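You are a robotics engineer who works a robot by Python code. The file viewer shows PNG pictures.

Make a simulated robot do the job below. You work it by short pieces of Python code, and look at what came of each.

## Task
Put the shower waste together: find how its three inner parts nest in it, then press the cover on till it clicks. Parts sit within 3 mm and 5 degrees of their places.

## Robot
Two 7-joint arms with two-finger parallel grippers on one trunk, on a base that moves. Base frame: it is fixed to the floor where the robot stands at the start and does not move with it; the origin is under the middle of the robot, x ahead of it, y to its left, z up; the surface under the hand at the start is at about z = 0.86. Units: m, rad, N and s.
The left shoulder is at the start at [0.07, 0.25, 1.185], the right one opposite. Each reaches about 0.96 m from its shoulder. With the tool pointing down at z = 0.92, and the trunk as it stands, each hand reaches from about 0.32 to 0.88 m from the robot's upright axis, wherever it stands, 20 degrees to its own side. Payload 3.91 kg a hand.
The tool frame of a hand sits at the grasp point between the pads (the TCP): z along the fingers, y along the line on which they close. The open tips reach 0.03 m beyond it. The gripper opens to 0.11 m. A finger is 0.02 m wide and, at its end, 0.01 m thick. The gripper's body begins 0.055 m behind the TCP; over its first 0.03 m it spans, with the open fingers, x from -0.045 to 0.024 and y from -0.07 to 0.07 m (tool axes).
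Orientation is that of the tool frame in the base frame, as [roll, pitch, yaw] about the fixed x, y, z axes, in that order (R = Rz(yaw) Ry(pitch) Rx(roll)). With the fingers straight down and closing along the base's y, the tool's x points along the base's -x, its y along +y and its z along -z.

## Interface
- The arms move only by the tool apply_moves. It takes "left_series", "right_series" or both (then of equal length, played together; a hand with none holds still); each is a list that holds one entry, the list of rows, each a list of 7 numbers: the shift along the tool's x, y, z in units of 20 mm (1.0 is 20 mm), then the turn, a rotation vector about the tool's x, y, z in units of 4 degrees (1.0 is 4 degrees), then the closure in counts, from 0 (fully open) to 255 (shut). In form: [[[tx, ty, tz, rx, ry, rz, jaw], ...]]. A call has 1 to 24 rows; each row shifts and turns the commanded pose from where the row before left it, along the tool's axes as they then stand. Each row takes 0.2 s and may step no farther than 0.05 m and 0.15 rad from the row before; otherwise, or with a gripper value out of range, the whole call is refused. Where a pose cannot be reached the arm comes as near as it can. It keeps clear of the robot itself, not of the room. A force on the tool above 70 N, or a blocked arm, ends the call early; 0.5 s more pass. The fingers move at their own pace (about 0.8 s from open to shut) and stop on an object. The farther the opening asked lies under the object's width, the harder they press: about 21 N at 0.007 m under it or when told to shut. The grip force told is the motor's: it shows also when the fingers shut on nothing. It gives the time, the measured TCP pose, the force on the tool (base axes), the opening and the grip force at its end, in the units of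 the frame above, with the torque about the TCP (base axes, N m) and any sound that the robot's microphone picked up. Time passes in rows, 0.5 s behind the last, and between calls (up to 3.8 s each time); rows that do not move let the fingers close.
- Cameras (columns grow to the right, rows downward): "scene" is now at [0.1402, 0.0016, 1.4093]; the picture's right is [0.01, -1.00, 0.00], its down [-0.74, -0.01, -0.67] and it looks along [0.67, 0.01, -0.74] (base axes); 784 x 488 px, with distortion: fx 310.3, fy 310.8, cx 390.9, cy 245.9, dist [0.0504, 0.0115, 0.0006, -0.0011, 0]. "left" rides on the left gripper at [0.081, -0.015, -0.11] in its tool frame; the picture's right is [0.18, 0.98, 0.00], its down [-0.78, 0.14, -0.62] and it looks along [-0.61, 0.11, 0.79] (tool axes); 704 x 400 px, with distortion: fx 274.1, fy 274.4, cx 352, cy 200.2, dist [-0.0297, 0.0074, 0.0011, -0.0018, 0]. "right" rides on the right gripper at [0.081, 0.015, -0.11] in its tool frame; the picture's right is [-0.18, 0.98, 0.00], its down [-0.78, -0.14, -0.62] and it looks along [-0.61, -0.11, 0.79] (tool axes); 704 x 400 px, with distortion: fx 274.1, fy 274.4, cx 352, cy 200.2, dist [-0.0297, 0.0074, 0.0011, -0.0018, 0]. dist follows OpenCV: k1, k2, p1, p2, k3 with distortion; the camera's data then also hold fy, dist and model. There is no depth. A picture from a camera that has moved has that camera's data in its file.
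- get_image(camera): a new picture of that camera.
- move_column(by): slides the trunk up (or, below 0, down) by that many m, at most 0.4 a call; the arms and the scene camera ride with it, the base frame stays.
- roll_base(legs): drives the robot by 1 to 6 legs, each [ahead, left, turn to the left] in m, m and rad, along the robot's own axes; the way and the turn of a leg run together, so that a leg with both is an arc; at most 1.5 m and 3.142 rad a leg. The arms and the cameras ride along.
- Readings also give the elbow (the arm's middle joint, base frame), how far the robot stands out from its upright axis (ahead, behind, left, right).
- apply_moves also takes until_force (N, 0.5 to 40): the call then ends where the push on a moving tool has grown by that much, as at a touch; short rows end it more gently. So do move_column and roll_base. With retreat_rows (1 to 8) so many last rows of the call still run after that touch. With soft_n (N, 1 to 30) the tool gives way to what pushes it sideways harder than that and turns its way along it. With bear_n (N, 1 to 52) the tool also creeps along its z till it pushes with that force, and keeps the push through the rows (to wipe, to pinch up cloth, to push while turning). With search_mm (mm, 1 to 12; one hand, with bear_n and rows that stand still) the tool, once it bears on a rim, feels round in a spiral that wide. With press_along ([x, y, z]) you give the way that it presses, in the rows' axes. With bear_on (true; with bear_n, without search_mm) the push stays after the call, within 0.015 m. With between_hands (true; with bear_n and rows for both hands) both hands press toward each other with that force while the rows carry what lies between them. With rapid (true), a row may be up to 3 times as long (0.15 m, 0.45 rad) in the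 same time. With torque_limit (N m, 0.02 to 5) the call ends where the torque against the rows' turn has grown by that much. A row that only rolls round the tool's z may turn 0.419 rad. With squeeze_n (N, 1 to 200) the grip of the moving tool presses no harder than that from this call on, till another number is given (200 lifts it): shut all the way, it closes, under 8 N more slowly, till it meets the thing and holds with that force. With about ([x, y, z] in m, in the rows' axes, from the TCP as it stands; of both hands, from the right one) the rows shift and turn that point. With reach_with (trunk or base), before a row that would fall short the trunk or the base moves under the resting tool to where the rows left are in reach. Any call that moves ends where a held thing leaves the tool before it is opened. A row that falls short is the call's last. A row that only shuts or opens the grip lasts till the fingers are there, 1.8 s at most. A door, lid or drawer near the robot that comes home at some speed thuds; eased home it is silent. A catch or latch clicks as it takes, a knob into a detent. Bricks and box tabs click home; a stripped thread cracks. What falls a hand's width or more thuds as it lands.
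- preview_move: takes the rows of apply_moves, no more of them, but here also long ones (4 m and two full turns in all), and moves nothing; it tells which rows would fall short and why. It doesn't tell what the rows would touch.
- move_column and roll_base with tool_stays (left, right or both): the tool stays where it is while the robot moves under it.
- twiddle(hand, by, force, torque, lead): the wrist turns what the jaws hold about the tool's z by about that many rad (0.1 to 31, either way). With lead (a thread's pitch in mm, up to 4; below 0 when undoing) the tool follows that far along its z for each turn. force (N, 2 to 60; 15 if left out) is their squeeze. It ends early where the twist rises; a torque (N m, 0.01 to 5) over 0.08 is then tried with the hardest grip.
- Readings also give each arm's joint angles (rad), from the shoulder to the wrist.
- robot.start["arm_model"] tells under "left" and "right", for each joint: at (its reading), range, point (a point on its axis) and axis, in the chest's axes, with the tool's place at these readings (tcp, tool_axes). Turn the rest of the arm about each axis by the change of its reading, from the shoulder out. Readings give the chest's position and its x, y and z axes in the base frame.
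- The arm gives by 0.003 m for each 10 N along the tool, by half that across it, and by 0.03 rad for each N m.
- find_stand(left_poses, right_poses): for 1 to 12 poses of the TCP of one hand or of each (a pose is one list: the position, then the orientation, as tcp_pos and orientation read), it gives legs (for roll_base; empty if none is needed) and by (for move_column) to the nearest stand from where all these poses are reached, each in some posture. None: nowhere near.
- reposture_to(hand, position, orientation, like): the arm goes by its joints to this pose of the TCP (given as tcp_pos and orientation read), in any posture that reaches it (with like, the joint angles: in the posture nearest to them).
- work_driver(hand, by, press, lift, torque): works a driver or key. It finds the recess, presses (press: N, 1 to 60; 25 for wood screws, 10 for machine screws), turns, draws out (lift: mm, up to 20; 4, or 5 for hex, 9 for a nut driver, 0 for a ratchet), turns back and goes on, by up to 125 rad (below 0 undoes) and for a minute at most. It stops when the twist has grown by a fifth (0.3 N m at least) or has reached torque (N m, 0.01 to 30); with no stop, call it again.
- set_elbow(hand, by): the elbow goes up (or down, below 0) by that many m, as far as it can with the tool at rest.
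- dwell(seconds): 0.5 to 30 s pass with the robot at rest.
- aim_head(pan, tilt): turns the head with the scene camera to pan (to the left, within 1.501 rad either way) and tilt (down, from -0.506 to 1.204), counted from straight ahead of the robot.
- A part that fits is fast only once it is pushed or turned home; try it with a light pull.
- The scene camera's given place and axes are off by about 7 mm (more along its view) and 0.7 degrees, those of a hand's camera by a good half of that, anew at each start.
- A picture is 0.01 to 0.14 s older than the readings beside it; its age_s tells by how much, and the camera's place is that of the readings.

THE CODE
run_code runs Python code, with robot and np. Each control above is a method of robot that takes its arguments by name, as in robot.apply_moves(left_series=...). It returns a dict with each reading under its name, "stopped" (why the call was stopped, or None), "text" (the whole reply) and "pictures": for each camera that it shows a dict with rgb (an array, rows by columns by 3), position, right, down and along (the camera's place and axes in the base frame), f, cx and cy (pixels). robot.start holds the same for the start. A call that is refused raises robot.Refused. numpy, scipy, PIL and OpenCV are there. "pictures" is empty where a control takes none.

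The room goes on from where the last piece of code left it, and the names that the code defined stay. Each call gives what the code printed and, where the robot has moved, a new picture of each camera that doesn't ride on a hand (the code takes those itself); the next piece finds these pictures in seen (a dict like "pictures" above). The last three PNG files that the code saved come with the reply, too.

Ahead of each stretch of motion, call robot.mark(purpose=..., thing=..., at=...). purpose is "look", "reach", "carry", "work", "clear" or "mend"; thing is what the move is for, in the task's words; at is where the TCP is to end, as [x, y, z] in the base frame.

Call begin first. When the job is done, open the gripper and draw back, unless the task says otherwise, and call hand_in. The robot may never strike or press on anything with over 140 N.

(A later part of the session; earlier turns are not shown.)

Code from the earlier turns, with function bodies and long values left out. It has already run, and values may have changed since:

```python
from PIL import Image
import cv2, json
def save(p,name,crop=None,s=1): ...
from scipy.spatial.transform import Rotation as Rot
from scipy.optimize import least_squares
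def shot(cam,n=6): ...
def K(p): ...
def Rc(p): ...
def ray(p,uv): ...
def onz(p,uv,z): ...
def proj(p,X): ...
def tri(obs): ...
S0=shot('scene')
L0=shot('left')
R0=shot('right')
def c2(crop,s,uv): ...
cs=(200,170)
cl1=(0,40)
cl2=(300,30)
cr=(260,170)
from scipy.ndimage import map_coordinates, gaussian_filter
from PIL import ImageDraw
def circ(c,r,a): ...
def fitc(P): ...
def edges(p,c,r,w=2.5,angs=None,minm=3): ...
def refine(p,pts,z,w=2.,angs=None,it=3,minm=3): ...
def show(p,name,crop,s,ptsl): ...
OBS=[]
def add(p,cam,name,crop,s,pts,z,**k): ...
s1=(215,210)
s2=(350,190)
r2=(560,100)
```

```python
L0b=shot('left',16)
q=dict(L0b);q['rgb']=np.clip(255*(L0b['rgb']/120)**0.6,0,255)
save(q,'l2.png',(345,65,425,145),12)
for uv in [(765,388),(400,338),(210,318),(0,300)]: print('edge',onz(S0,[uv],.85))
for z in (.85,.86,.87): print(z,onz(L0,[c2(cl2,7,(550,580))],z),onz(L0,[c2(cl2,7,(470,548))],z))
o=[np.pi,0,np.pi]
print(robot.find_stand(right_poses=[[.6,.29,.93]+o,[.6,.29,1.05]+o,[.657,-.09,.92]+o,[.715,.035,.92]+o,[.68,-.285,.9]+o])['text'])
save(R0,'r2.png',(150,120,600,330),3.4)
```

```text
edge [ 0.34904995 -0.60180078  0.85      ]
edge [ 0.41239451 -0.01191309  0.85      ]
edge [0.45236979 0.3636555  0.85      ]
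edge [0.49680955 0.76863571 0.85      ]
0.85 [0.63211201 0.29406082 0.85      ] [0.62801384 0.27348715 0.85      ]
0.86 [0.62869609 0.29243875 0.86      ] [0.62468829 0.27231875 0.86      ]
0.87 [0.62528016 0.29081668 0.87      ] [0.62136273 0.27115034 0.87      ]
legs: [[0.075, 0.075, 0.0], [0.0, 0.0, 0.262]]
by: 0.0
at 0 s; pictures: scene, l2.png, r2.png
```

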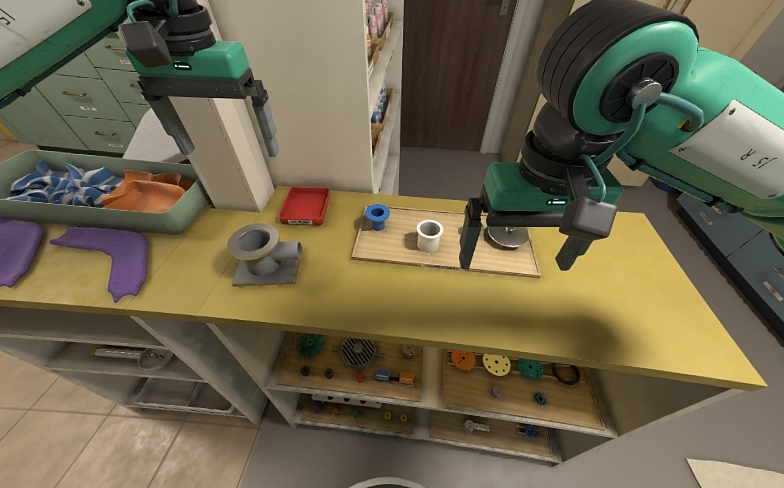

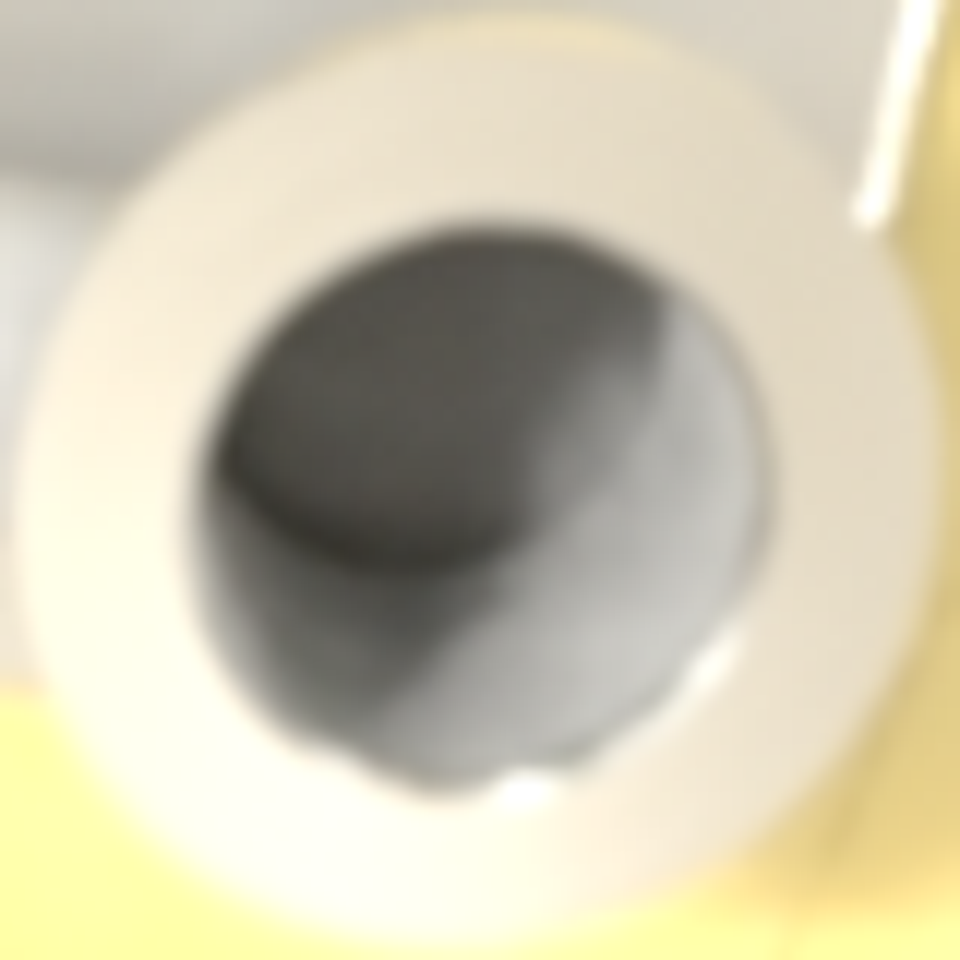

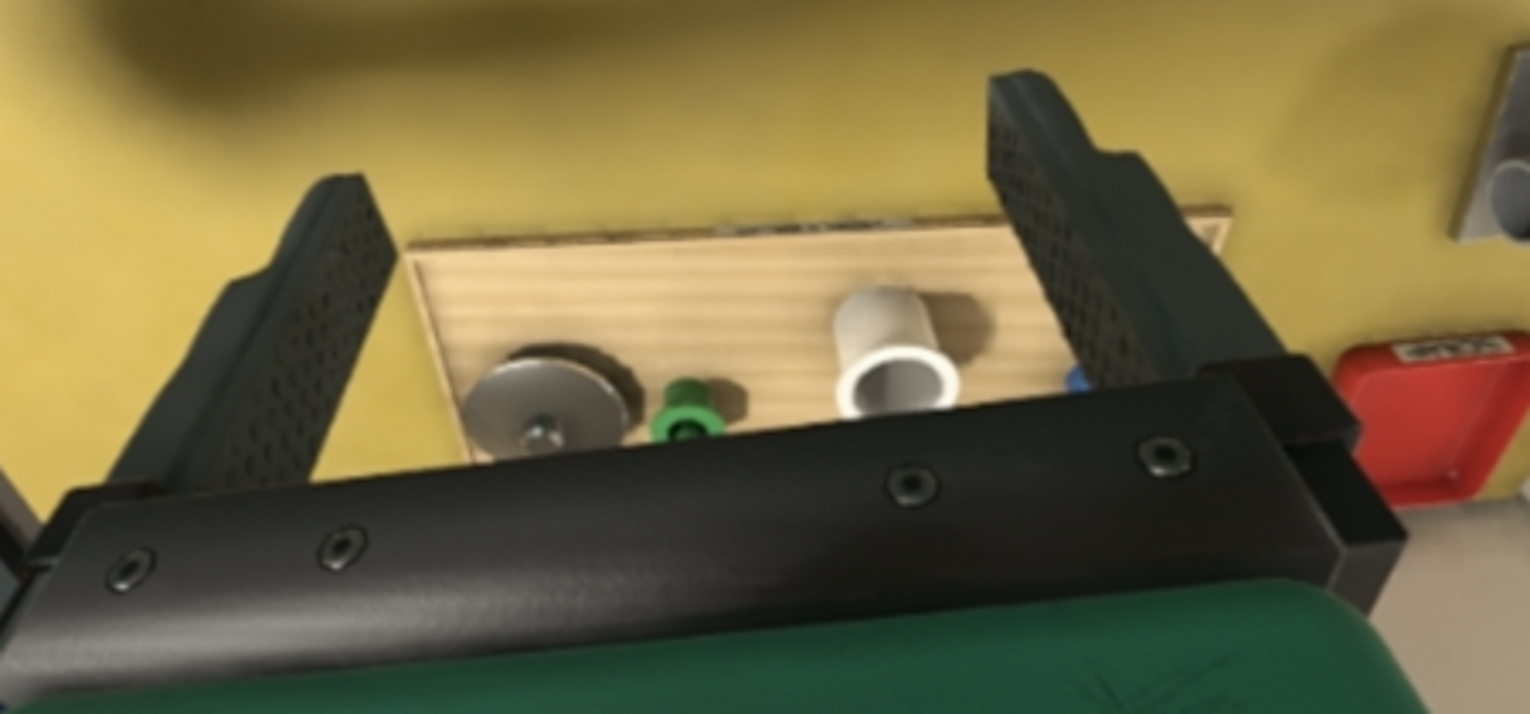

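```python
robot.mark(purpose='reach',thing='white cup (first inner part)',at=[0.657,-0.09,0.935])
r=robot.roll_base(legs=[[0.03,0.22,0.0]]);print(r['text'])
ST=r
S1=shot('scene');L1=shot('left');R1=shot('right')
save(L1,'l.png',None,2);save(R1,'r.png',None,2);save(S1,'s.png',(290,170,690,320),3.8)
```

```text
clock: 1.8
left_tcp_pos: [0.5864, 0.4479, 1.1949]
left_orientation: [3.139, -0.001, 3.138]
left_wrist_force: [-0.4, 0.1, 0.2]
left_moment: [-0.03, 0.01, 0.01]
left_gripper_width: 0.1101
left_finger_force: 0.1
left_joint angles: [1.677, 0.761, -1.176, 1.759, -1.395, 2.012, -2.089]
left_elbow: [0.4042, 0.7305, 1.2246]
right_tcp_pos: [0.4247, 0.0612, 1.1387]
right_orientation: [3.141, -0.002, 3.136]
right_wrist_force: [-0.2, -0.6, -0.4]
right_moment: [0.03, 0.0, 0.02]
right_gripper_width: 0.1101
right_finger_force: 0.1
right_joint angles: [1.482, 0.674, -0.998, 2.264, -1.279, 2.009, -1.506]
right_elbow: [0.4237, -0.2683, 1.1692]
trunk travel left (down, up): [-0.62, 0.32]
robot x, y, heading: [0.0312, 0.2174, -0.002]
stands out: [0.611, 0.29, 0.593, 0.571]
chest position: [0.0339, 0.2166, 1.186]
chest axes: [[1.0, -0.0022, -0.0035], [0.0022, 1.0, 0.002], [0.0035, -0.002, 1.0]]
head pan, tilt: [0.014, 0.827]
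at 2 s; pictures: scene, l.png, r.png, s.png
```

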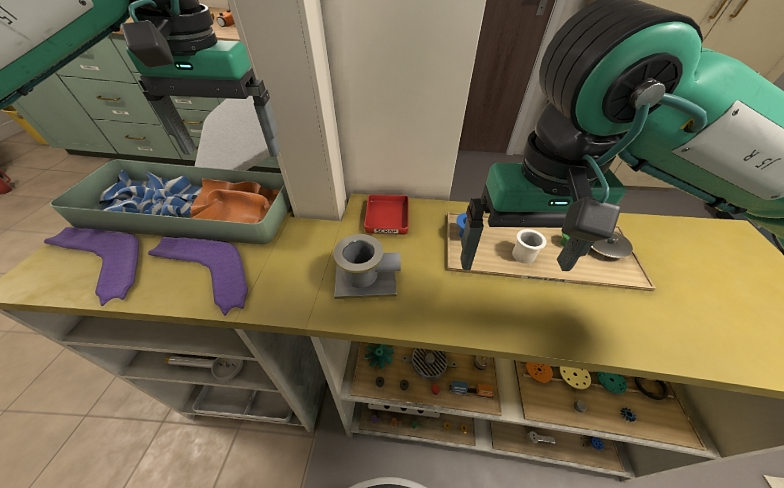

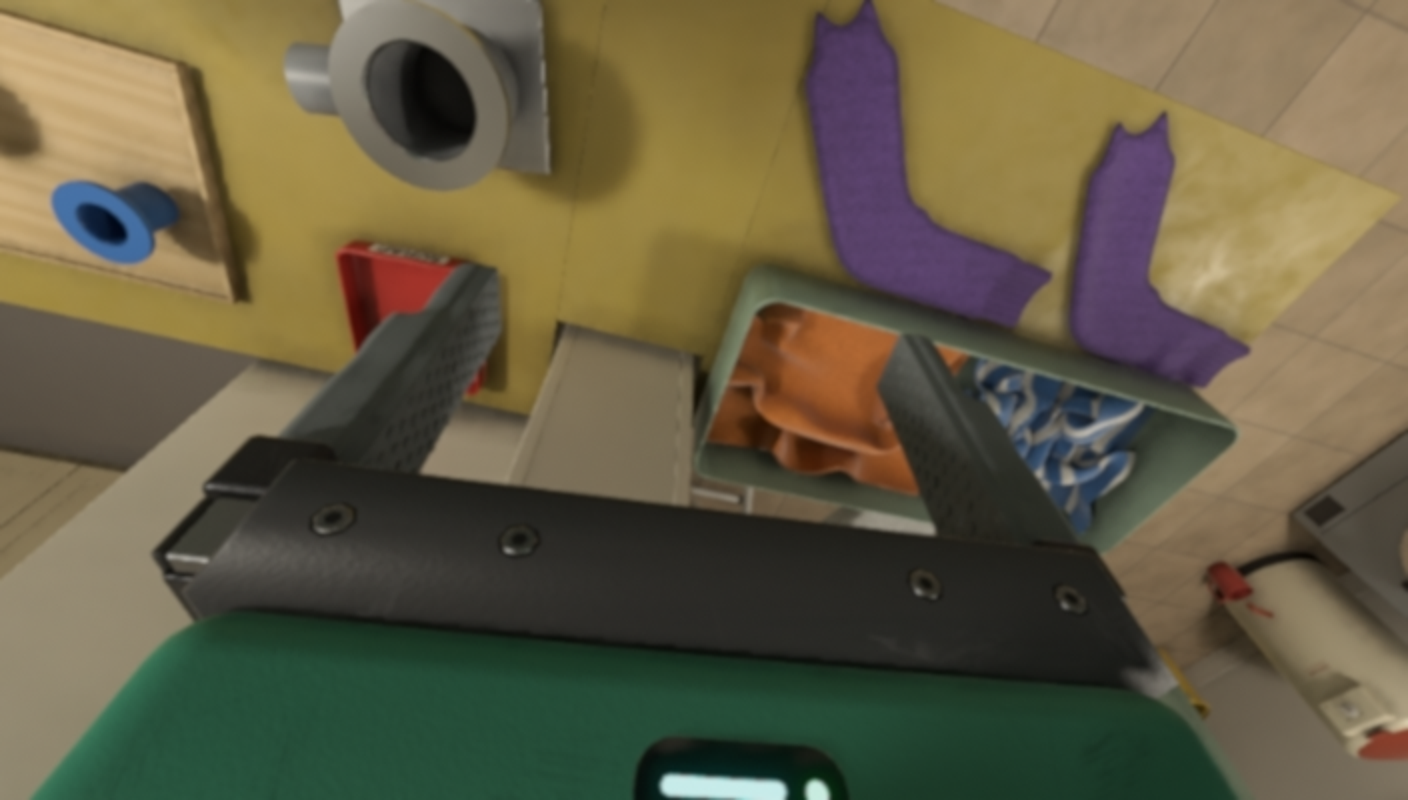

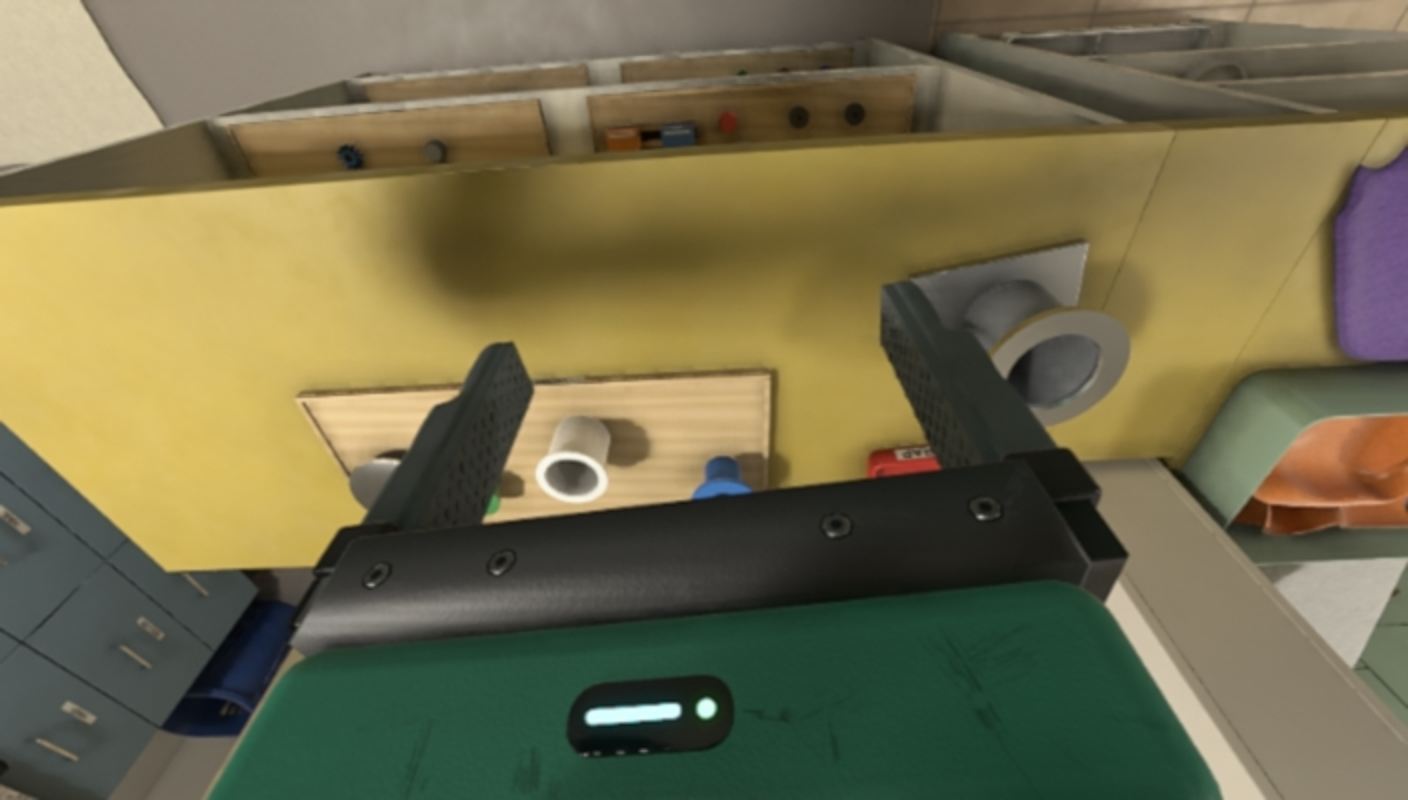

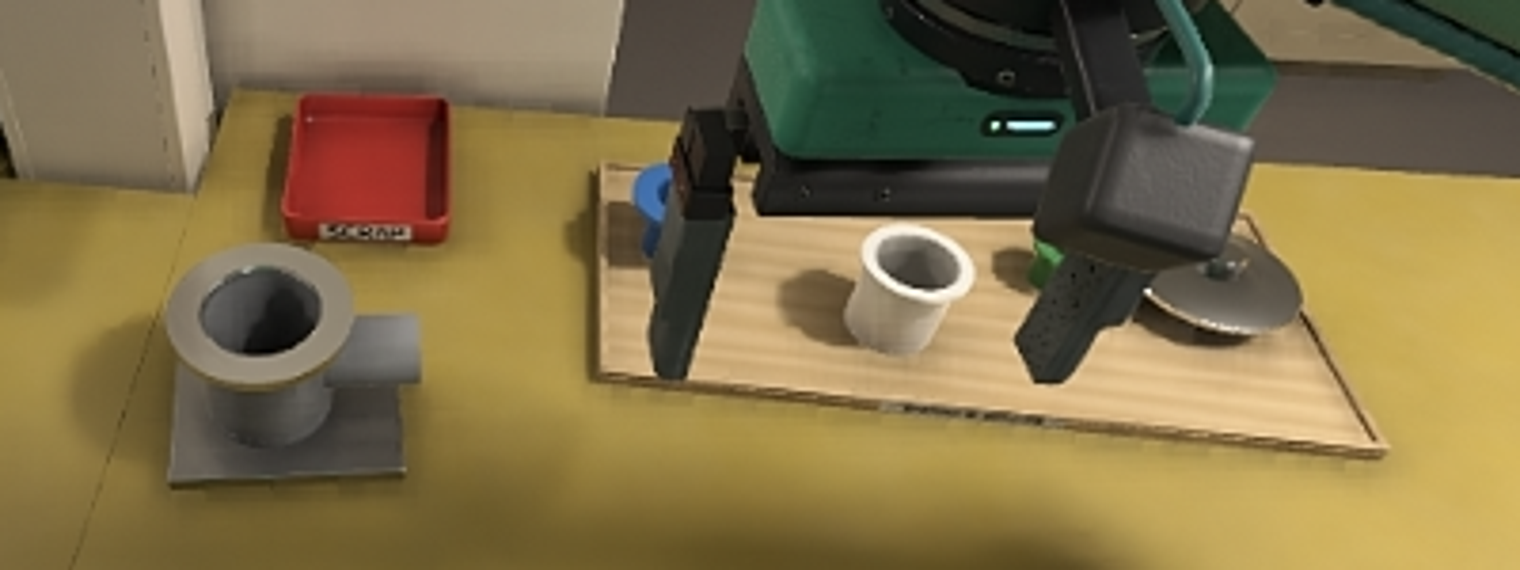

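```python
z0=(0,0);sc=(290,170)
add(L1,'left','body_o',z0,2,[(328,70),(440,190),(507,115),(470,38),(360,15)],.93)
add(L1,'left','body_i',z0,2,[(364,82),(405,39),(476,112),(435,160)],.93)
add(L1,'left','blue_o',z0,2,[(52,203),(80,180),(155,240),(125,263),(130,200)],.912)
add(L1,'left','blue_i',z0,2,[(77,213),(92,202),(127,230),(113,243)],.912)
add(S1,'scene','body_o',sc,3.8,[(167,315),(262,243),(354,310),(255,383)],.93,angs=range(-85,100,5))
add(S1,'scene','body_i',sc,3.8,[(199,312),(262,265),(321,308),(258,355)],.93)
add(S1,'scene','cup_o',sc,3.8,[(862,255),(905,225),(975,272),(930,301)],.918)
add(S1,'scene','cup_i',sc,3.8,[(877,257),(908,235),(959,268),(927,290)],.918,w=1.3)
add(R1,'right','cup_o',z0,2,[(536,474),(570,451),(608,481),(575,502)],.918)
add(R1,'right','cup_i',z0,2,[(546,475),(570,459),(598,479),(574,496)],.918,w=1.3)
add(R1,'right','body_o',z0,2,[(1130,347),(1090,312),(1055,424),(1110,388),(1020,333)],.93,angs=range(-10,130,5))
add(R1,'right','body_i',z0,2,[(1100,357),(1072,334),(1045,403),(1085,385),(1025,352)],.93,angs=range(-10,230,5))
def vec2R(o): return Rot.from_euler('xyz',o).as_matrix()
CAL={c:np.zeros(6) for c in('scene','left','right')}
def corr(p,cam,cal=None,extra=None):
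    d=(cal or CAL)[cam]
    if extra is not None: d=d+extra
    R=Rc(p);U,_,Vt=np.linalg.svd(R);R=U@Vt
    q=dict(p);q['position']=np.array(p['position'])+R@d[:3];R2=R@Rot.from_rotvec(d[3:]).as_matrix()
    q['right'],q['down'],q['along']=R2.T;return q
G={'body':[.6,.29,.93],'cup':[.655,-.09,.918],'blue':[.71,.037,.912],'green':[.69,-.205,.9],'cover':[.68,-.286,.885]}
RAD={}
def bundle(obs=None,verbose=True,sp=4e-4,sr=1e-3):
    obs=obs or OBS
    names=sorted({o[2] for o in obs});objs=sorted({n.split('_')[0] for n in names});cams=list(CAL)
    pics=[];
    for o in obs:
        if not any(o[0] is p for p in pics): pics.append(o[0])
    pid=[[i for i,p in enumerate(pics) if p is o[0]][0] for o in obs]
    nrm=[np.c_[cv2.undistortPoints(o[3].reshape(-1,1,2),K(o[0]),np.array(o[0]['dist'],float)).reshape(-1,2),np.ones(len(o[3]))] for o in obs]
    for n in names:
        if n not in RAD:
            o=[o for o in obs if o[2]==n][0];RAD[n]=fitc(onz(o[0],o[3],G[n.split('_')[0]][2]))[0][2]
    x0=np.r_[np.concatenate([CAL[c] for c in cams]),np.concatenate([G[o] for o in objs]),[RAD[n] for n in names],np.zeros(6*len(pics))]
    def un(x):
        cal={c:x[6*i:6*i+6] for i,c in enumerate(cams)};k=18
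        g={o:x[k+3*i:k+3*i+3] for i,o in enumerate(objs)};k+=3*len(objs)
        rad=dict(zip(names,x[k:k+len(names)]));k+=len(names)
        return cal,g,rad,x[k:].reshape(-1,6)
    def res(x,split=False):
        cal,g,rad,ex=un(x);out=[]
        cp={}
        for o,n,i in zip(obs,nrm,pid):
            if i not in cp: cp[i]=corr(o[0],o[1],cal,ex[i])
            q=cp[i];c=g[o[2].split('_')[0]];d=n@Rc(q).T;t=(c[2]-q['position'][2])/d[:,2]
            P=q['position']+d*t[:,None];v=P[:,:2]-c[:2];rr=np.linalg.norm(v,axis=1);u=v/rr[:,None]
            gr=np.c_[u,-(u*d[:,:2]).sum(1)/d[:,2]]@Rc(q)[:,:2]*t[:,None]/q['f']
            out.append((rr-rad[o[2]])/np.linalg.norm(gr,axis=1))
        if split: return out
        out=[a/0.3*np.sqrt(min(1,8/len(a))) for a in out]
        for c in cams: out.append(cal[c]/(np.r_[.005,.005,.007,[.009]*3] if c=='scene' else np.r_[.003,.003,.004,[.005]*3]))
        out.append((ex/np.r_[[sp]*3,[sr]*3]).ravel())
        out.append(np.array([(g[o][2]-G[o][2])/.05 for o in objs]))
        return np.concatenate(out)
    s=least_squares(res,x0,x_scale=1e-3);cal,g,rad,ex=un(s.x)
    sd=np.sqrt(np.diag(np.linalg.inv(s.jac.T@s.jac)));scal,sg,srad,_=un(sd)
    CAL.update(cal);G.update(g);RAD.update(rad)
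    if verbose:
        for c in cams: print(c,np.round(cal[c]*1e3,1),'+-',np.round(scal[c]*1e3,1))
        for o in objs: print(o,np.round(g[o],4),'+-',np.round(sg[o]*1e3,1))
        print({n:round(2e3*rad[n],1) for n in names})
        print([(o[1][0],i,o[2],round(float(np.mean(a)),2),round(float(np.std(a)),2)) for o,a,i in zip(obs,res(s.x,True),pid)])
bundle()
save(S1,'s.png',(445,185,625,285),8)
save(R1,'r.png',(420,130,560,250),8)
show(L1,'l.png',(0,0,300,150),5,[o[3] for o in OBS if o[0] is L1])
```

```text
left body_o [0.5971 0.272 ] D 0.106 54 0.23
left body_i [0.5966 0.2726] D 0.0657 66 0.54
left blue_o [0.7233 0.0208] D 0.062 58 0.25
left blue_i [0.7231 0.0202] D 0.0306 69 0.19
scene body_o [0.5918 0.2913] D 0.1019 32 0.13
scene body_i [0.5913 0.2909] D 0.0642 69 0.79
scene cup_o [ 0.6435 -0.08  ] D 0.0601 39 0.29
scene cup_i [ 0.6429 -0.0798] D 0.044 65 0.24
right cup_o [ 0.6575 -0.0952] D 0.0613 72 0.28
right cup_i [ 0.657  -0.0951] D 0.0441 72 0.27
right body_o [0.6084 0.2837] D 0.1037 24 0.09
right body_i [0.6067 0.2836] D 0.0628 41 0.53
scene [ 3.4 -6.1  4.1  6.9  8.3  2.3] +- [2.4 2.8 2.7 3.8 2.4 2. ]
left [-2.8 -2.8  4.7  2.4 -0.8  4.4] +- [2.1 2.1 2.7 3.2 2.4 2.1]
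right [ 3.6 -0.5 -7.   3.2  4.  -6.5] +- [2.1 2.2 2.6 3.  2.2 1.9]
blue [0.7137 0.0332 0.9186] +- [2.6 2.2 2.8]
body [0.5904 0.2807 0.9472] +- [2.5 2.1 2.6]
cover [ 0.681  -0.2796  0.885 ] +- [50.3 20.  50. ]
cup [ 0.6495 -0.0871  0.9263] +- [2.5 2.2 2.7]
green [ 0.6887 -0.1991  0.8998] +- [2.7 2.3 2.9]
{'blue_i': np.float64(29.7), 'blue_o': np.float64(59.6), 'body_i': np.float64(62.0), 'body_o': np.float64(99.4), 'cover_o': np.float64(95.5), 'cup_i': np.float64(43.9), 'cup_o': np.float64(60.1), 'green_o': np.float64(41.7)}
[('l', 0, 'body_o', 0.02, 0.26), ('l', 0, 'body_i', -0.03, 0.58), ('l', 0, 'cup_o', -0.01, 0.21), ('l', 0, 'cup_i', -0.05, 0.21), ('l', 0, 'green_o', 0.02, 0.25), ('l', 0, 'blue_o', 0.02, 0.21), ('s', 1, 'body_o', 0.11, 0.13), ('s', 1, 'body_i', -0.07, 0.38), ('s', 1, 'cup_o', -0.09, 0.17), ('s', 1, 'cup_i', 0.08, 0.12), ('s', 1, 'blue_o', 0.19, 0.29), ('s', 1, 'blue_i', 0.06, 0.09), ('r', 2, 'cup_o', 0.13, 0.16), ('r', 2, 'cup_i', 0.03, 0.07), ('r', 2, 'green_o', -0.04, 0.16), ('r', 2, 'cover_o', 0.02, 0.48), ('r', 2, 'body_o', -0.24, 0.13), ('r', 2, 'body_i', 0.39, 0.18), ('l', 3, 'body_o', -0.07, 0.32), ('l', 3, 'body_i', -0.13, 0.54), ('l', 3, 'blue_o', -0.07, 0.24), ('l', 3, 'blue_i', -0.06, 0.23), ('s', 4, 'body_o', 0.07, 0.13), ('s', 4, 'body_i', 0.13, 0.32), ('s', 4, 'cup_o', -0.07, 0.09), ('s', 4, 'cup_i', 0.02, 0.1), ('r', 5, 'cup_o', 0.07, 0.15), ('r', 5, 'cup_i', -0.09, 0.15), ('r', 5, 'body_o', 0.29, 0.16), ('r', 5, 'body_i', -0.41, 0.49)]
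at 2 s; pictures: s.png, r.png, l.png
```

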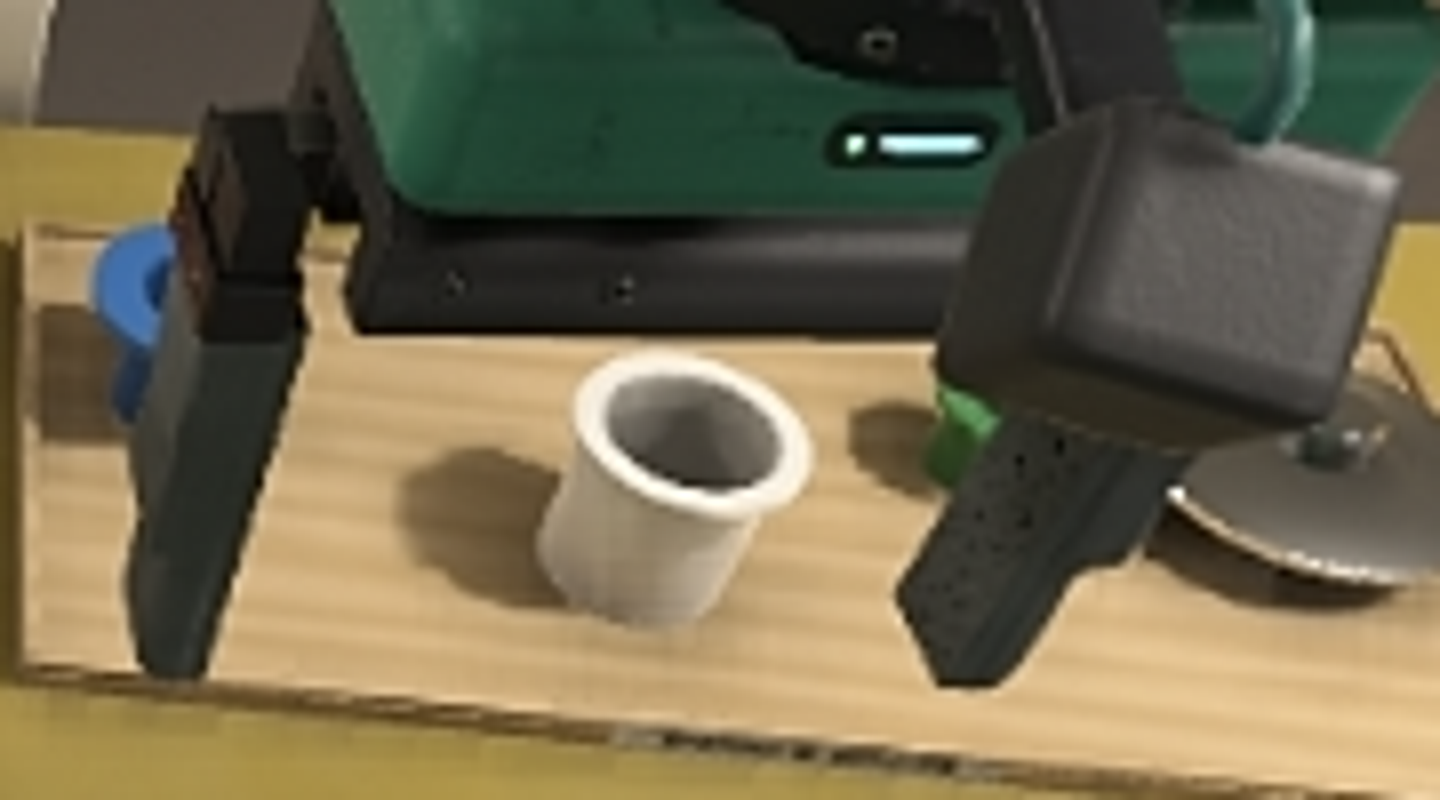

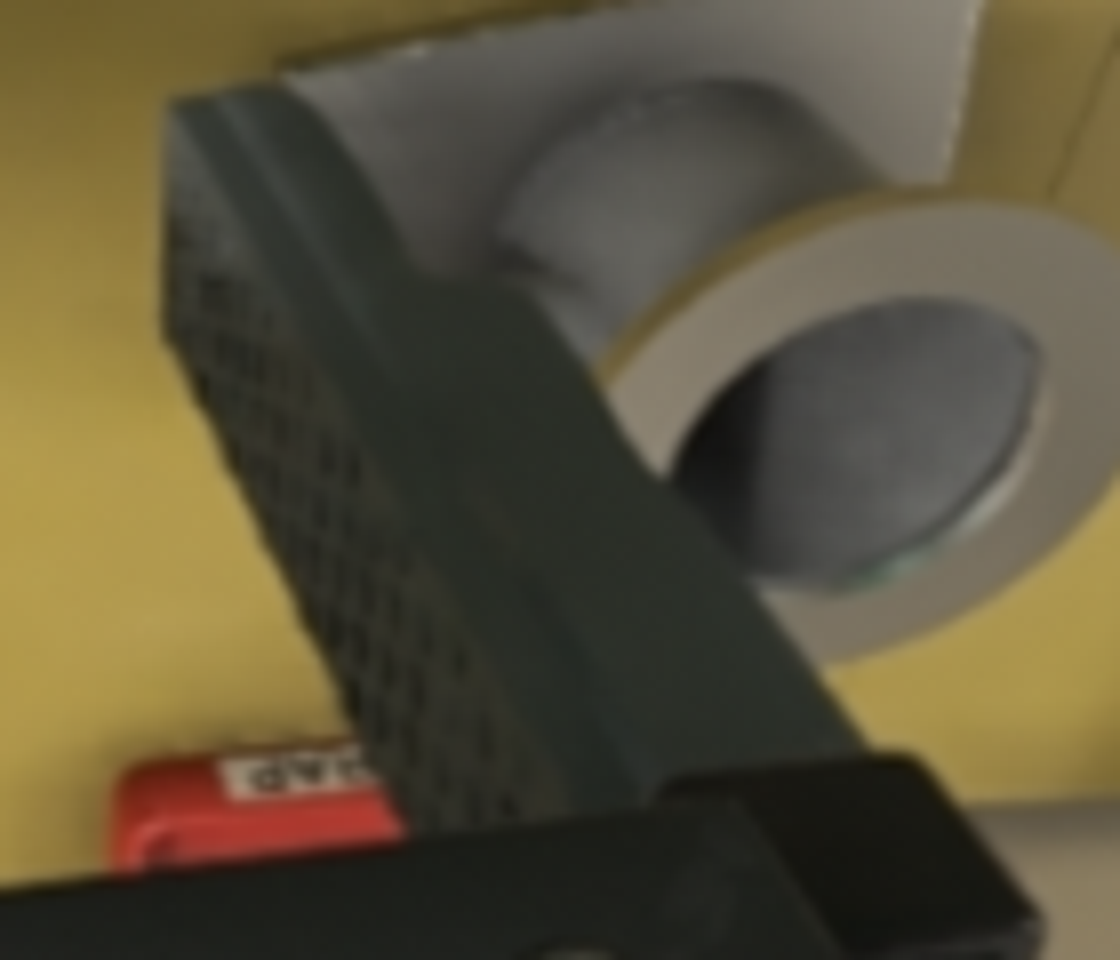

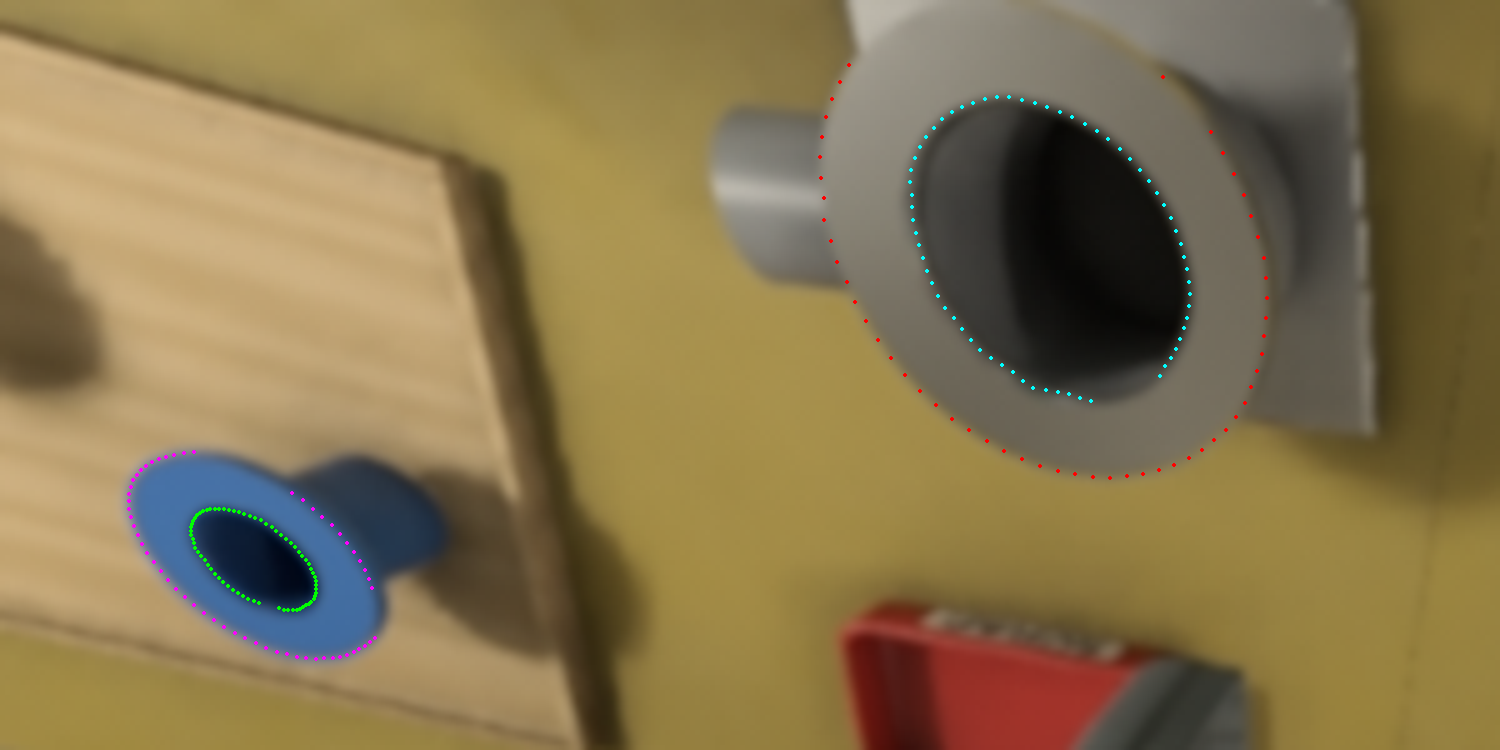

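```python
def tile(items,name,s,cols):
    ims=[]
    for p,crop in items:
        a=np.clip(255*(np.asarray(p['rgb'],float)/255)**0.7,0,255).astype(np.uint8)
        im=Image.fromarray(a).crop(crop);ims.append(im.resize((im.width*s,im.height*s),Image.BICUBIC))
    w,h=ims[0].size;o=Image.new('RGB',(w*cols,h*((len(ims)+cols-1)//cols)))
    for i,im in enumerate(ims): o.paste(im,(w*(i%cols),h*(i//cols)))
    o.save(name)
tile([(R0,(225,160,275,210)),(R0,(425,130,475,180)),(L0,(210,125,260,175)),(L0,(425,160,475,210))],'t.png',10,2)
tile([(S1,(450,245,490,285)),(S1,(548,245,588,285)),(S0,(168,130,208,170)),(S0,(252,130,292,170))],'t2.png',12,2)
for h,p,st in(('right',R0,robot.start),('left',L0,robot.start)):
    T=np.array(st[h+'_tcp_pos']);Rt=vec2R(st[h+'_orientation'])
    X=[T+Rt@np.array([a,b,.03]) for b in(-.055,.055) for a in(.01,-.01)]
    print(h,np.round(proj(corr(p,h),X),1),np.round(proj(corr(S0,'scene'),X),1))
```

```text
right [[257.3 167.6]
 [268.8 193.3]
 [439.  139.3]
 [438.4 168.8]] [[559.1 272. ]
 [553.2 259.4]
 [467.7 270.8]
 [465.1 258.4]]
left [[253.7 135.8]
 [255.  168.2]
 [452.  167.7]
 [439.2 195.4]] [[267.  156.9]
 [270.7 149.6]
 [187.5 154.9]
 [193.7 147.6]]
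at 2 s; pictures: t.png, t2.png
```

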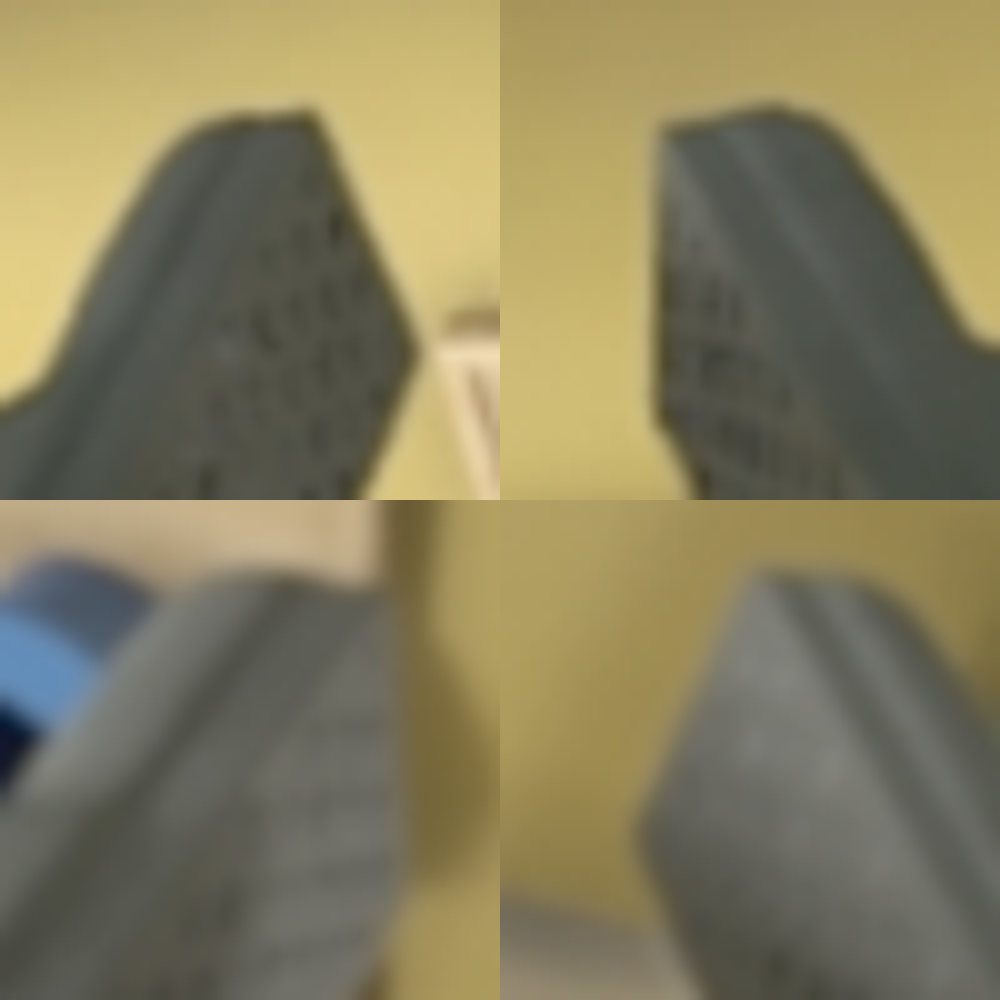

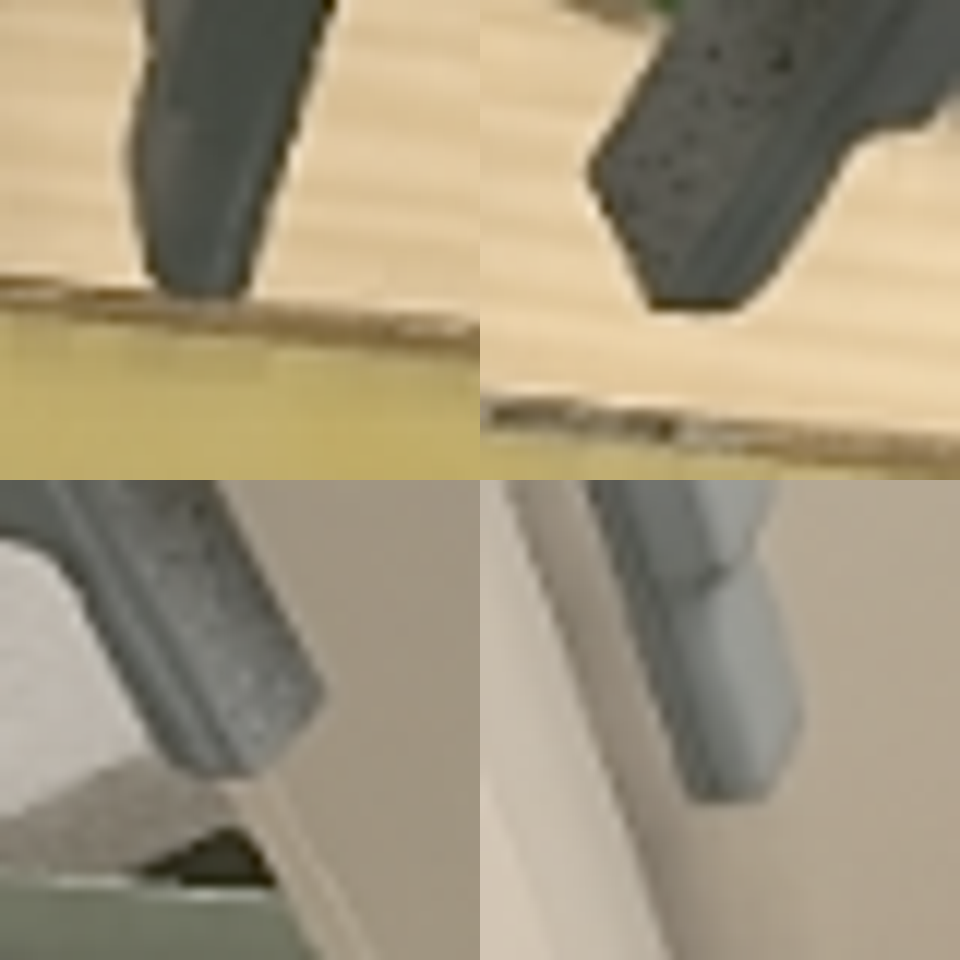

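```python
TP=[] # picture, cam, T, Rt, sx, sy, width, uv
def tp(p,cam,st,h,sx,sy,uv): TP.append((p,cam,np.array(st[h+'_tcp_pos']),vec2R(st[h+'_orientation']),sx,sy,st[h+'_gripper_width'],np.array(uv)))
s0=robot.start;ST1=ST
for p,st in((R0,s0),(R1,ST1)):
    tp(p,'right',st,'right',1,-1,c2((225,160),10,(316,105)));tp(p,'right',st,'right',-1,-1,c2((225,160),10,(422,355)))
    tp(p,'right',st,'right',1,1,c2((425,130),10,(159,125)));tp(p,'right',st,'right',-1,1,c2((425,130),10,(155,420)))
for p,st in((L0,s0),(L1,ST1)):
    tp(p,'left',st,'left',1,-1,c2((210,125),10,(392,90)));tp(p,'left',st,'left',-1,-1,c2((210,125),10,(410,400)))
    tp(p,'left',st,'left',1,1,c2((425,160),10,(255,62)));tp(p,'left',st,'left',-1,1,c2((425,160),10,(132,335)))
for p,st in((S0,s0),(S1,ST1)):
    if p is S1:
        tp(p,'scene',st,'right',1,-1,c2((548,245),12,(170,311)));tp(p,'scene',st,'right',-1,-1,c2((548,245),12,(104,172)));tp(p,'scene',st,'right',1,1,c2((450,245),12,(247,300)))
    else:
        tp(p,'scene',st,'left',1,1,c2((168,130),12,(252,300)));tp(p,'scene',st,'left',-1,1,c2((168,130),12,(328,215)));tp(p,'scene',st,'left',1,-1,c2((252,130),12,(210,322)))
FG=np.array([.01,0,.03])
def bundle(obs=None,verbose=True,sp=4e-4,sr=1e-3,tail=100):
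    obs=obs or OBS
    names=sorted({o[2] for o in obs});objs=sorted({n.split('_')[0] for n in names});cams=list(CAL)
    pics=[];pc=[]
    for o in list(obs)+TP:
        if not any(o[0] is p for p in pics): pics.append(o[0]);pc.append(o[1])
    ix=lambda q:[i for i,p in enumerate(pics) if p is q][0]
    pid=[ix(o[0]) for o in obs];tid=[ix(o[0]) for o in TP]
    nrm=[np.c_[cv2.undistortPoints(o[3].reshape(-1,1,2),K(o[0]),np.array(o[0]['dist'],float)).reshape(-1,2),np.ones(len(o[3]))] for o in obs]
    for n in names:
        if n not in RAD:
            o=[o for o in obs if o[2]==n][0];RAD[n]=fitc(onz(o[0],o[3],G[n.split('_')[0]][2]))[0][2]
    x0=np.r_[np.concatenate([CAL[c] for c in cams]),np.concatenate([G[o] for o in objs]),[RAD[n] for n in names],FG,np.zeros(6*len(pics))]
    def un(x):
        cal={c:x[6*i:6*i+6] for i,c in enumerate(cams)};k=18
        g={o:x[k+3*i:k+3*i+3] for i,o in enumerate(objs)};k+=3*len(objs)
        rad=dict(zip(names,x[k:k+len(names)]));k+=len(names)
        return cal,g,rad,x[k:k+3],x[k+3:].reshape(-1,6)
    def res(x,split=False):
        cal,g,rad,fg,ex=un(x);out=[]
        cp=[corr(p,c,cal,e) for p,c,e in zip(pics,pc,ex)]
        for o,n,i in zip(obs,nrm,pid):
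            q=cp[i];c=g[o[2].split('_')[0]];d=n@Rc(q).T;t=(c[2]-q['position'][2])/d[:,2]
            P=q['position']+d*t[:,None];v=P[:,:2]-c[:2];rr=np.linalg.norm(v,axis=1);u=v/rr[:,None]
            gr=np.c_[u,-(u*d[:,:2]).sum(1)/d[:,2]]@Rc(q)[:,:2]*t[:,None]/q['f']
            out.append((rr-rad[o[2]])/np.linalg.norm(gr,axis=1))
        tr=[proj(cp[i],T+Rt@np.array([sx*fg[0],sy*(w/2+fg[1]),fg[2]]))[0]-uv for (p,c,T,Rt,sx,sy,w,uv),i in zip(TP,tid)]
        if split: return out,tr
        out=[a/0.3*np.sqrt(min(1,8/len(a))) for a in out]+[a/0.7 for a in tr]
        for c in cams: out.append(cal[c]/(np.r_[.005,.005,.007,[.009]*3] if c=='scene' else np.r_[.003,.003,.004,[.005]*3]))
        out.append((ex/np.r_[[sp]*3,[sr]*3]).ravel());out.append((fg-[.01,0,.03])/[5e-4,7e-4,1e-3])
        out.append(np.array([(g[o][2]-G[o][2])/.05 for o in objs]))
        return np.concatenate(out)
    s=least_squares(res,x0,x_scale=1e-3,max_nfev=8,ftol=1e-4);cal,g,rad,fg,ex=un(s.x)
    sd=np.sqrt(np.diag(np.linalg.inv(s.jac.T@s.jac)));scal,sg,srad,_,_=un(sd)
    CAL.update(cal);G.update(g);RAD.update(rad);FG[:]=fg
    for p,e in zip(pics,ex): p['_ex']=e
    if verbose:
        print('cost',round(2*s.cost,1),'finger',np.round(fg*1e3,2))
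        for c in cams: print(c,np.round(cal[c]*1e3,1),'+-',np.round(scal[c]*1e3,1))
        for o in objs: print(o,np.round(g[o],4),'+-',np.round(sg[o]*1e3,1))
        print({n:round(float(2e3*rad[n]),1) for n in names})
        a_,tr=res(s.x,True)
        print([(o[1][0],i,o[2],round(float(np.mean(a)),2),round(float(np.std(a)),2)) for o,a,i in zip(obs,a_,pid)][-tail:])
        print('tips rms',np.sqrt(np.mean(np.square(tr))));print(np.round(ex[-6:]*1e3,1))
bundle(tail=1)
RD=vec2R([np.pi,0,np.pi])
def Ryaw(deg): return Rot.from_euler('z',deg,degrees=True).as_matrix()@RD
def jaw(w): return float(np.clip(255*(1-w/0.11),0,255))
def mkrows(P0,R0_,poses):
    rows=[];P=np.array(P0,float);R=R0_
    for Pn,Rn,j in poses:
        rows.append([*(R.T@(np.array(Pn)-P)/.02),*(np.degrees(Rot.from_matrix(R.T@Rn).as_rotvec())/4),j]);P=np.array(Pn,float);R=Rn
    return [[[float(v) for v in r] for r in rows]]
def cur(h='right'): return np.array(ST[h+'_tcp_pos']),vec2R(ST[h+'_orientation'])
def path(P0,R0_,ctrl,R1_,j0,j1,n,ease=True):
    from math import comb
    C=np.array([P0]+list(ctrl),float);m=len(C)-1
    tt=np.linspace(0,1,400);B=sum(comb(m,k)*((1-tt)**(m-k)*tt**k)[:,None]*C[k] for k in range(m+1))
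    L=np.r_[0,np.cumsum(np.linalg.norm(np.diff(B,axis=0),axis=1))]
    rv=Rot.from_matrix(R0_.T@R1_).as_rotvec();out=[]
    for i in range(1,n+1):
        u=i/n;s=(0.35*u+0.65*(3*u*u-2*u**3)) if ease else u
        P=np.array([np.interp(s*L[-1],L,B[:,k]) for k in range(3)])
        out.append((P,R0_@Rot.from_rotvec(rv*s).as_matrix(),j0+(j1-j0)*min(1,u*1.3)))
    return out
# finger outer profile
q=corr(R1,'right');T,Rt=cur()
for uv in [(290,88),(340,150),(410,270),(450,283),(520,288),(600,380),(665,478),(865,740)]:
    d=Rt.T@ray(q,[c2((420,130),8,uv)])[0];o=Rt.T@(q['position']-T);print(np.round((o+d*(0.0095-o[0])/d[0]-[0,.055,0])*1e3,1))
P,R=cur();print(robot.preview_move(right_series=mkrows(P,R,path(P,R,[[.62,-.07,1.11],[.645,-.087,1.02]],RD,0,0,10)+[([.59,.28,1.05],RD,0),([.59,.28,.94],RD,0),([.68,-.28,.92],RD,0)]))['text'])
```

```text
cost 358.5 finger [ 9.77  0.95 30.06]
scene [ 2.2 -4.4  0.5  7.8  9.2  0.8] +- [1.1 1.4 1.  2.6 2.  1.3]
left [ 0.7 -0.7  4.9 10.3 -4.6  2.9] +- [0.4 0.7 1.1 2.5 1.8 1.3]
right [ 1.2 -2.1 -8.   1.3  8.2 -8. ] +- [0.4 0.7 1.1 2.3 1.5 1.1]
blue [0.7126 0.0336 0.9184] +- [0.9 0.5 1.4]
body [0.5894 0.2821 0.9463] +- [0.7 0.4 1.2]
cover [ 0.6805 -0.2794  0.885 ] +- [50.5 19.7 50. ]
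cup [ 0.648  -0.0872  0.927 ] +- [0.9 0.4 1.4]
green [ 0.6864 -0.1986  0.9018] +- [1.1 0.6 1.6]
{'blue_i': 29.9, 'blue_o': 59.9, 'body_i': 62.3, 'body_o': 99.8, 'cover_o': 95.5, 'cup_i': 44.0, 'cup_o': 60.3, 'green_o': 41.8}
[('r', 5, 'body_i', -0.4, 0.51)]
tips rms 0.5744058948881465
[[-0.7  0.4 -0.4  0.6 -1.4 -0.5]
 [ 0.1 -0.1  0.   0.1  0.7  0.7]
 [ 1.3 -0.1  0.6 -0.3 -0.8 -0.8]
 [ 0.7 -0.4  0.5 -0.2  1.2  0.7]
 [-0.1  0.  -0.   0.  -0.6 -0.7]
 [-1.3  0.1 -0.7  0.3  1.1  0.5]]
[ 9.5 11.1 29.6]
[ 9.5 11.5 19.9]
[ 9.5 10.8  4.1]
[ 9.5 12.5  2. ]
[ 9.5 16.2  0.4]
[ 9.5 16.7 -9.9]
[  9.5  16.3 -19.4]
[  9.5  16.5 -40.2]
every row is in reach
at 2 s; pictures: scene
```

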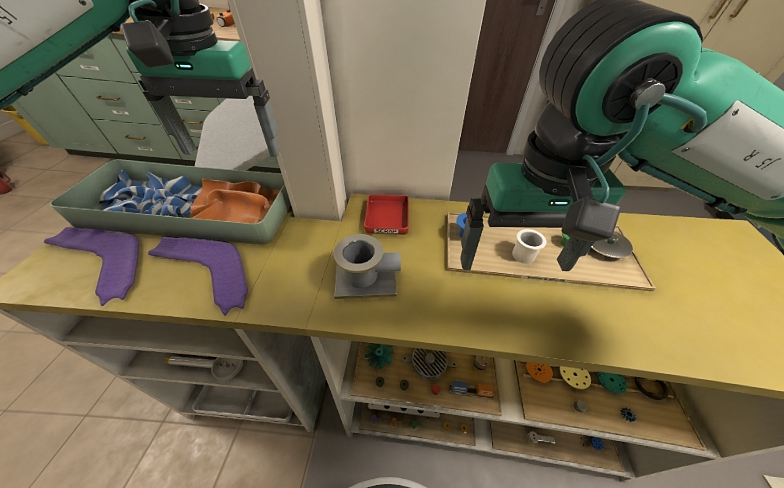

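```python
def brief(r,h='right'):
    print('t',r['clock'],'stopped',r['stopped'],'| tcp',r[h+'_tcp_pos'],r[h+'_orientation'],'F',r[h+'_wrist_force'],'M',r[h+'_moment'],'w',r[h+'_gripper_width'],'ff',r[h+'_finger_force'])
    known=('left_','right_','clock','trunk','robot x','stands','chest','head')
    for l in r['text'].split('\n'):
        if not l.startswith(known) or 'mean' in l: print('  ',l)
def run(poses,start=None,**k):
    global ST,CMD,JAW
    P,R=start or cur()
    r=robot.apply_moves(right_series=mkrows(P,R,poses),**k);ST=r;CMD=(np.array(poses[-1][0]),poses[-1][1]);JAW=poses[-1][2]
    brief(r);print('   err mm',np.round((cur()[0]-CMD[0])*1e3,1),'deg',np.round(np.degrees(Rot.from_matrix(cur()[1]@CMD[1].T).as_rotvec()),2));return r
robot.mark(purpose='reach',thing='white cup (first inner part)',at=[0.648,-0.087,0.937])
P,R=cur()
r=run(path(P,R,[[.62,-.07,1.11],[.646,-.087,1.02]],RD,0,jaw(.004),10))
print(r['right_joint angles'],r['chest position'],r['pictures'].keys())
S2=shot('scene');R2=shot('right');ST2=ST
save(R2,'r.png',None,2.2);save(S2,'s.png',(430,180,670,300),6)
```

```text
t 4.7 stopped None | tcp [0.6451, -0.0833, 1.0185] [3.141, 0.002, 3.14] F [-0.3, -0.6, 0.8] M [0.01, 0.03, 0.0] w 0.004 ff 0.1
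   right joints allow a turn about the tool's z of: [5.236, -0.524]
   err mm [-0.9  3.7 -1.5] deg [ 0.03 -0.11 -0.09]
[1.51, 0.89, -1.426, 1.681, -1.602, 1.665, -2.356] [0.034, 0.2202, 1.1898] dict_keys([])
at 5 s; pictures: scene, r.png, s.png
```

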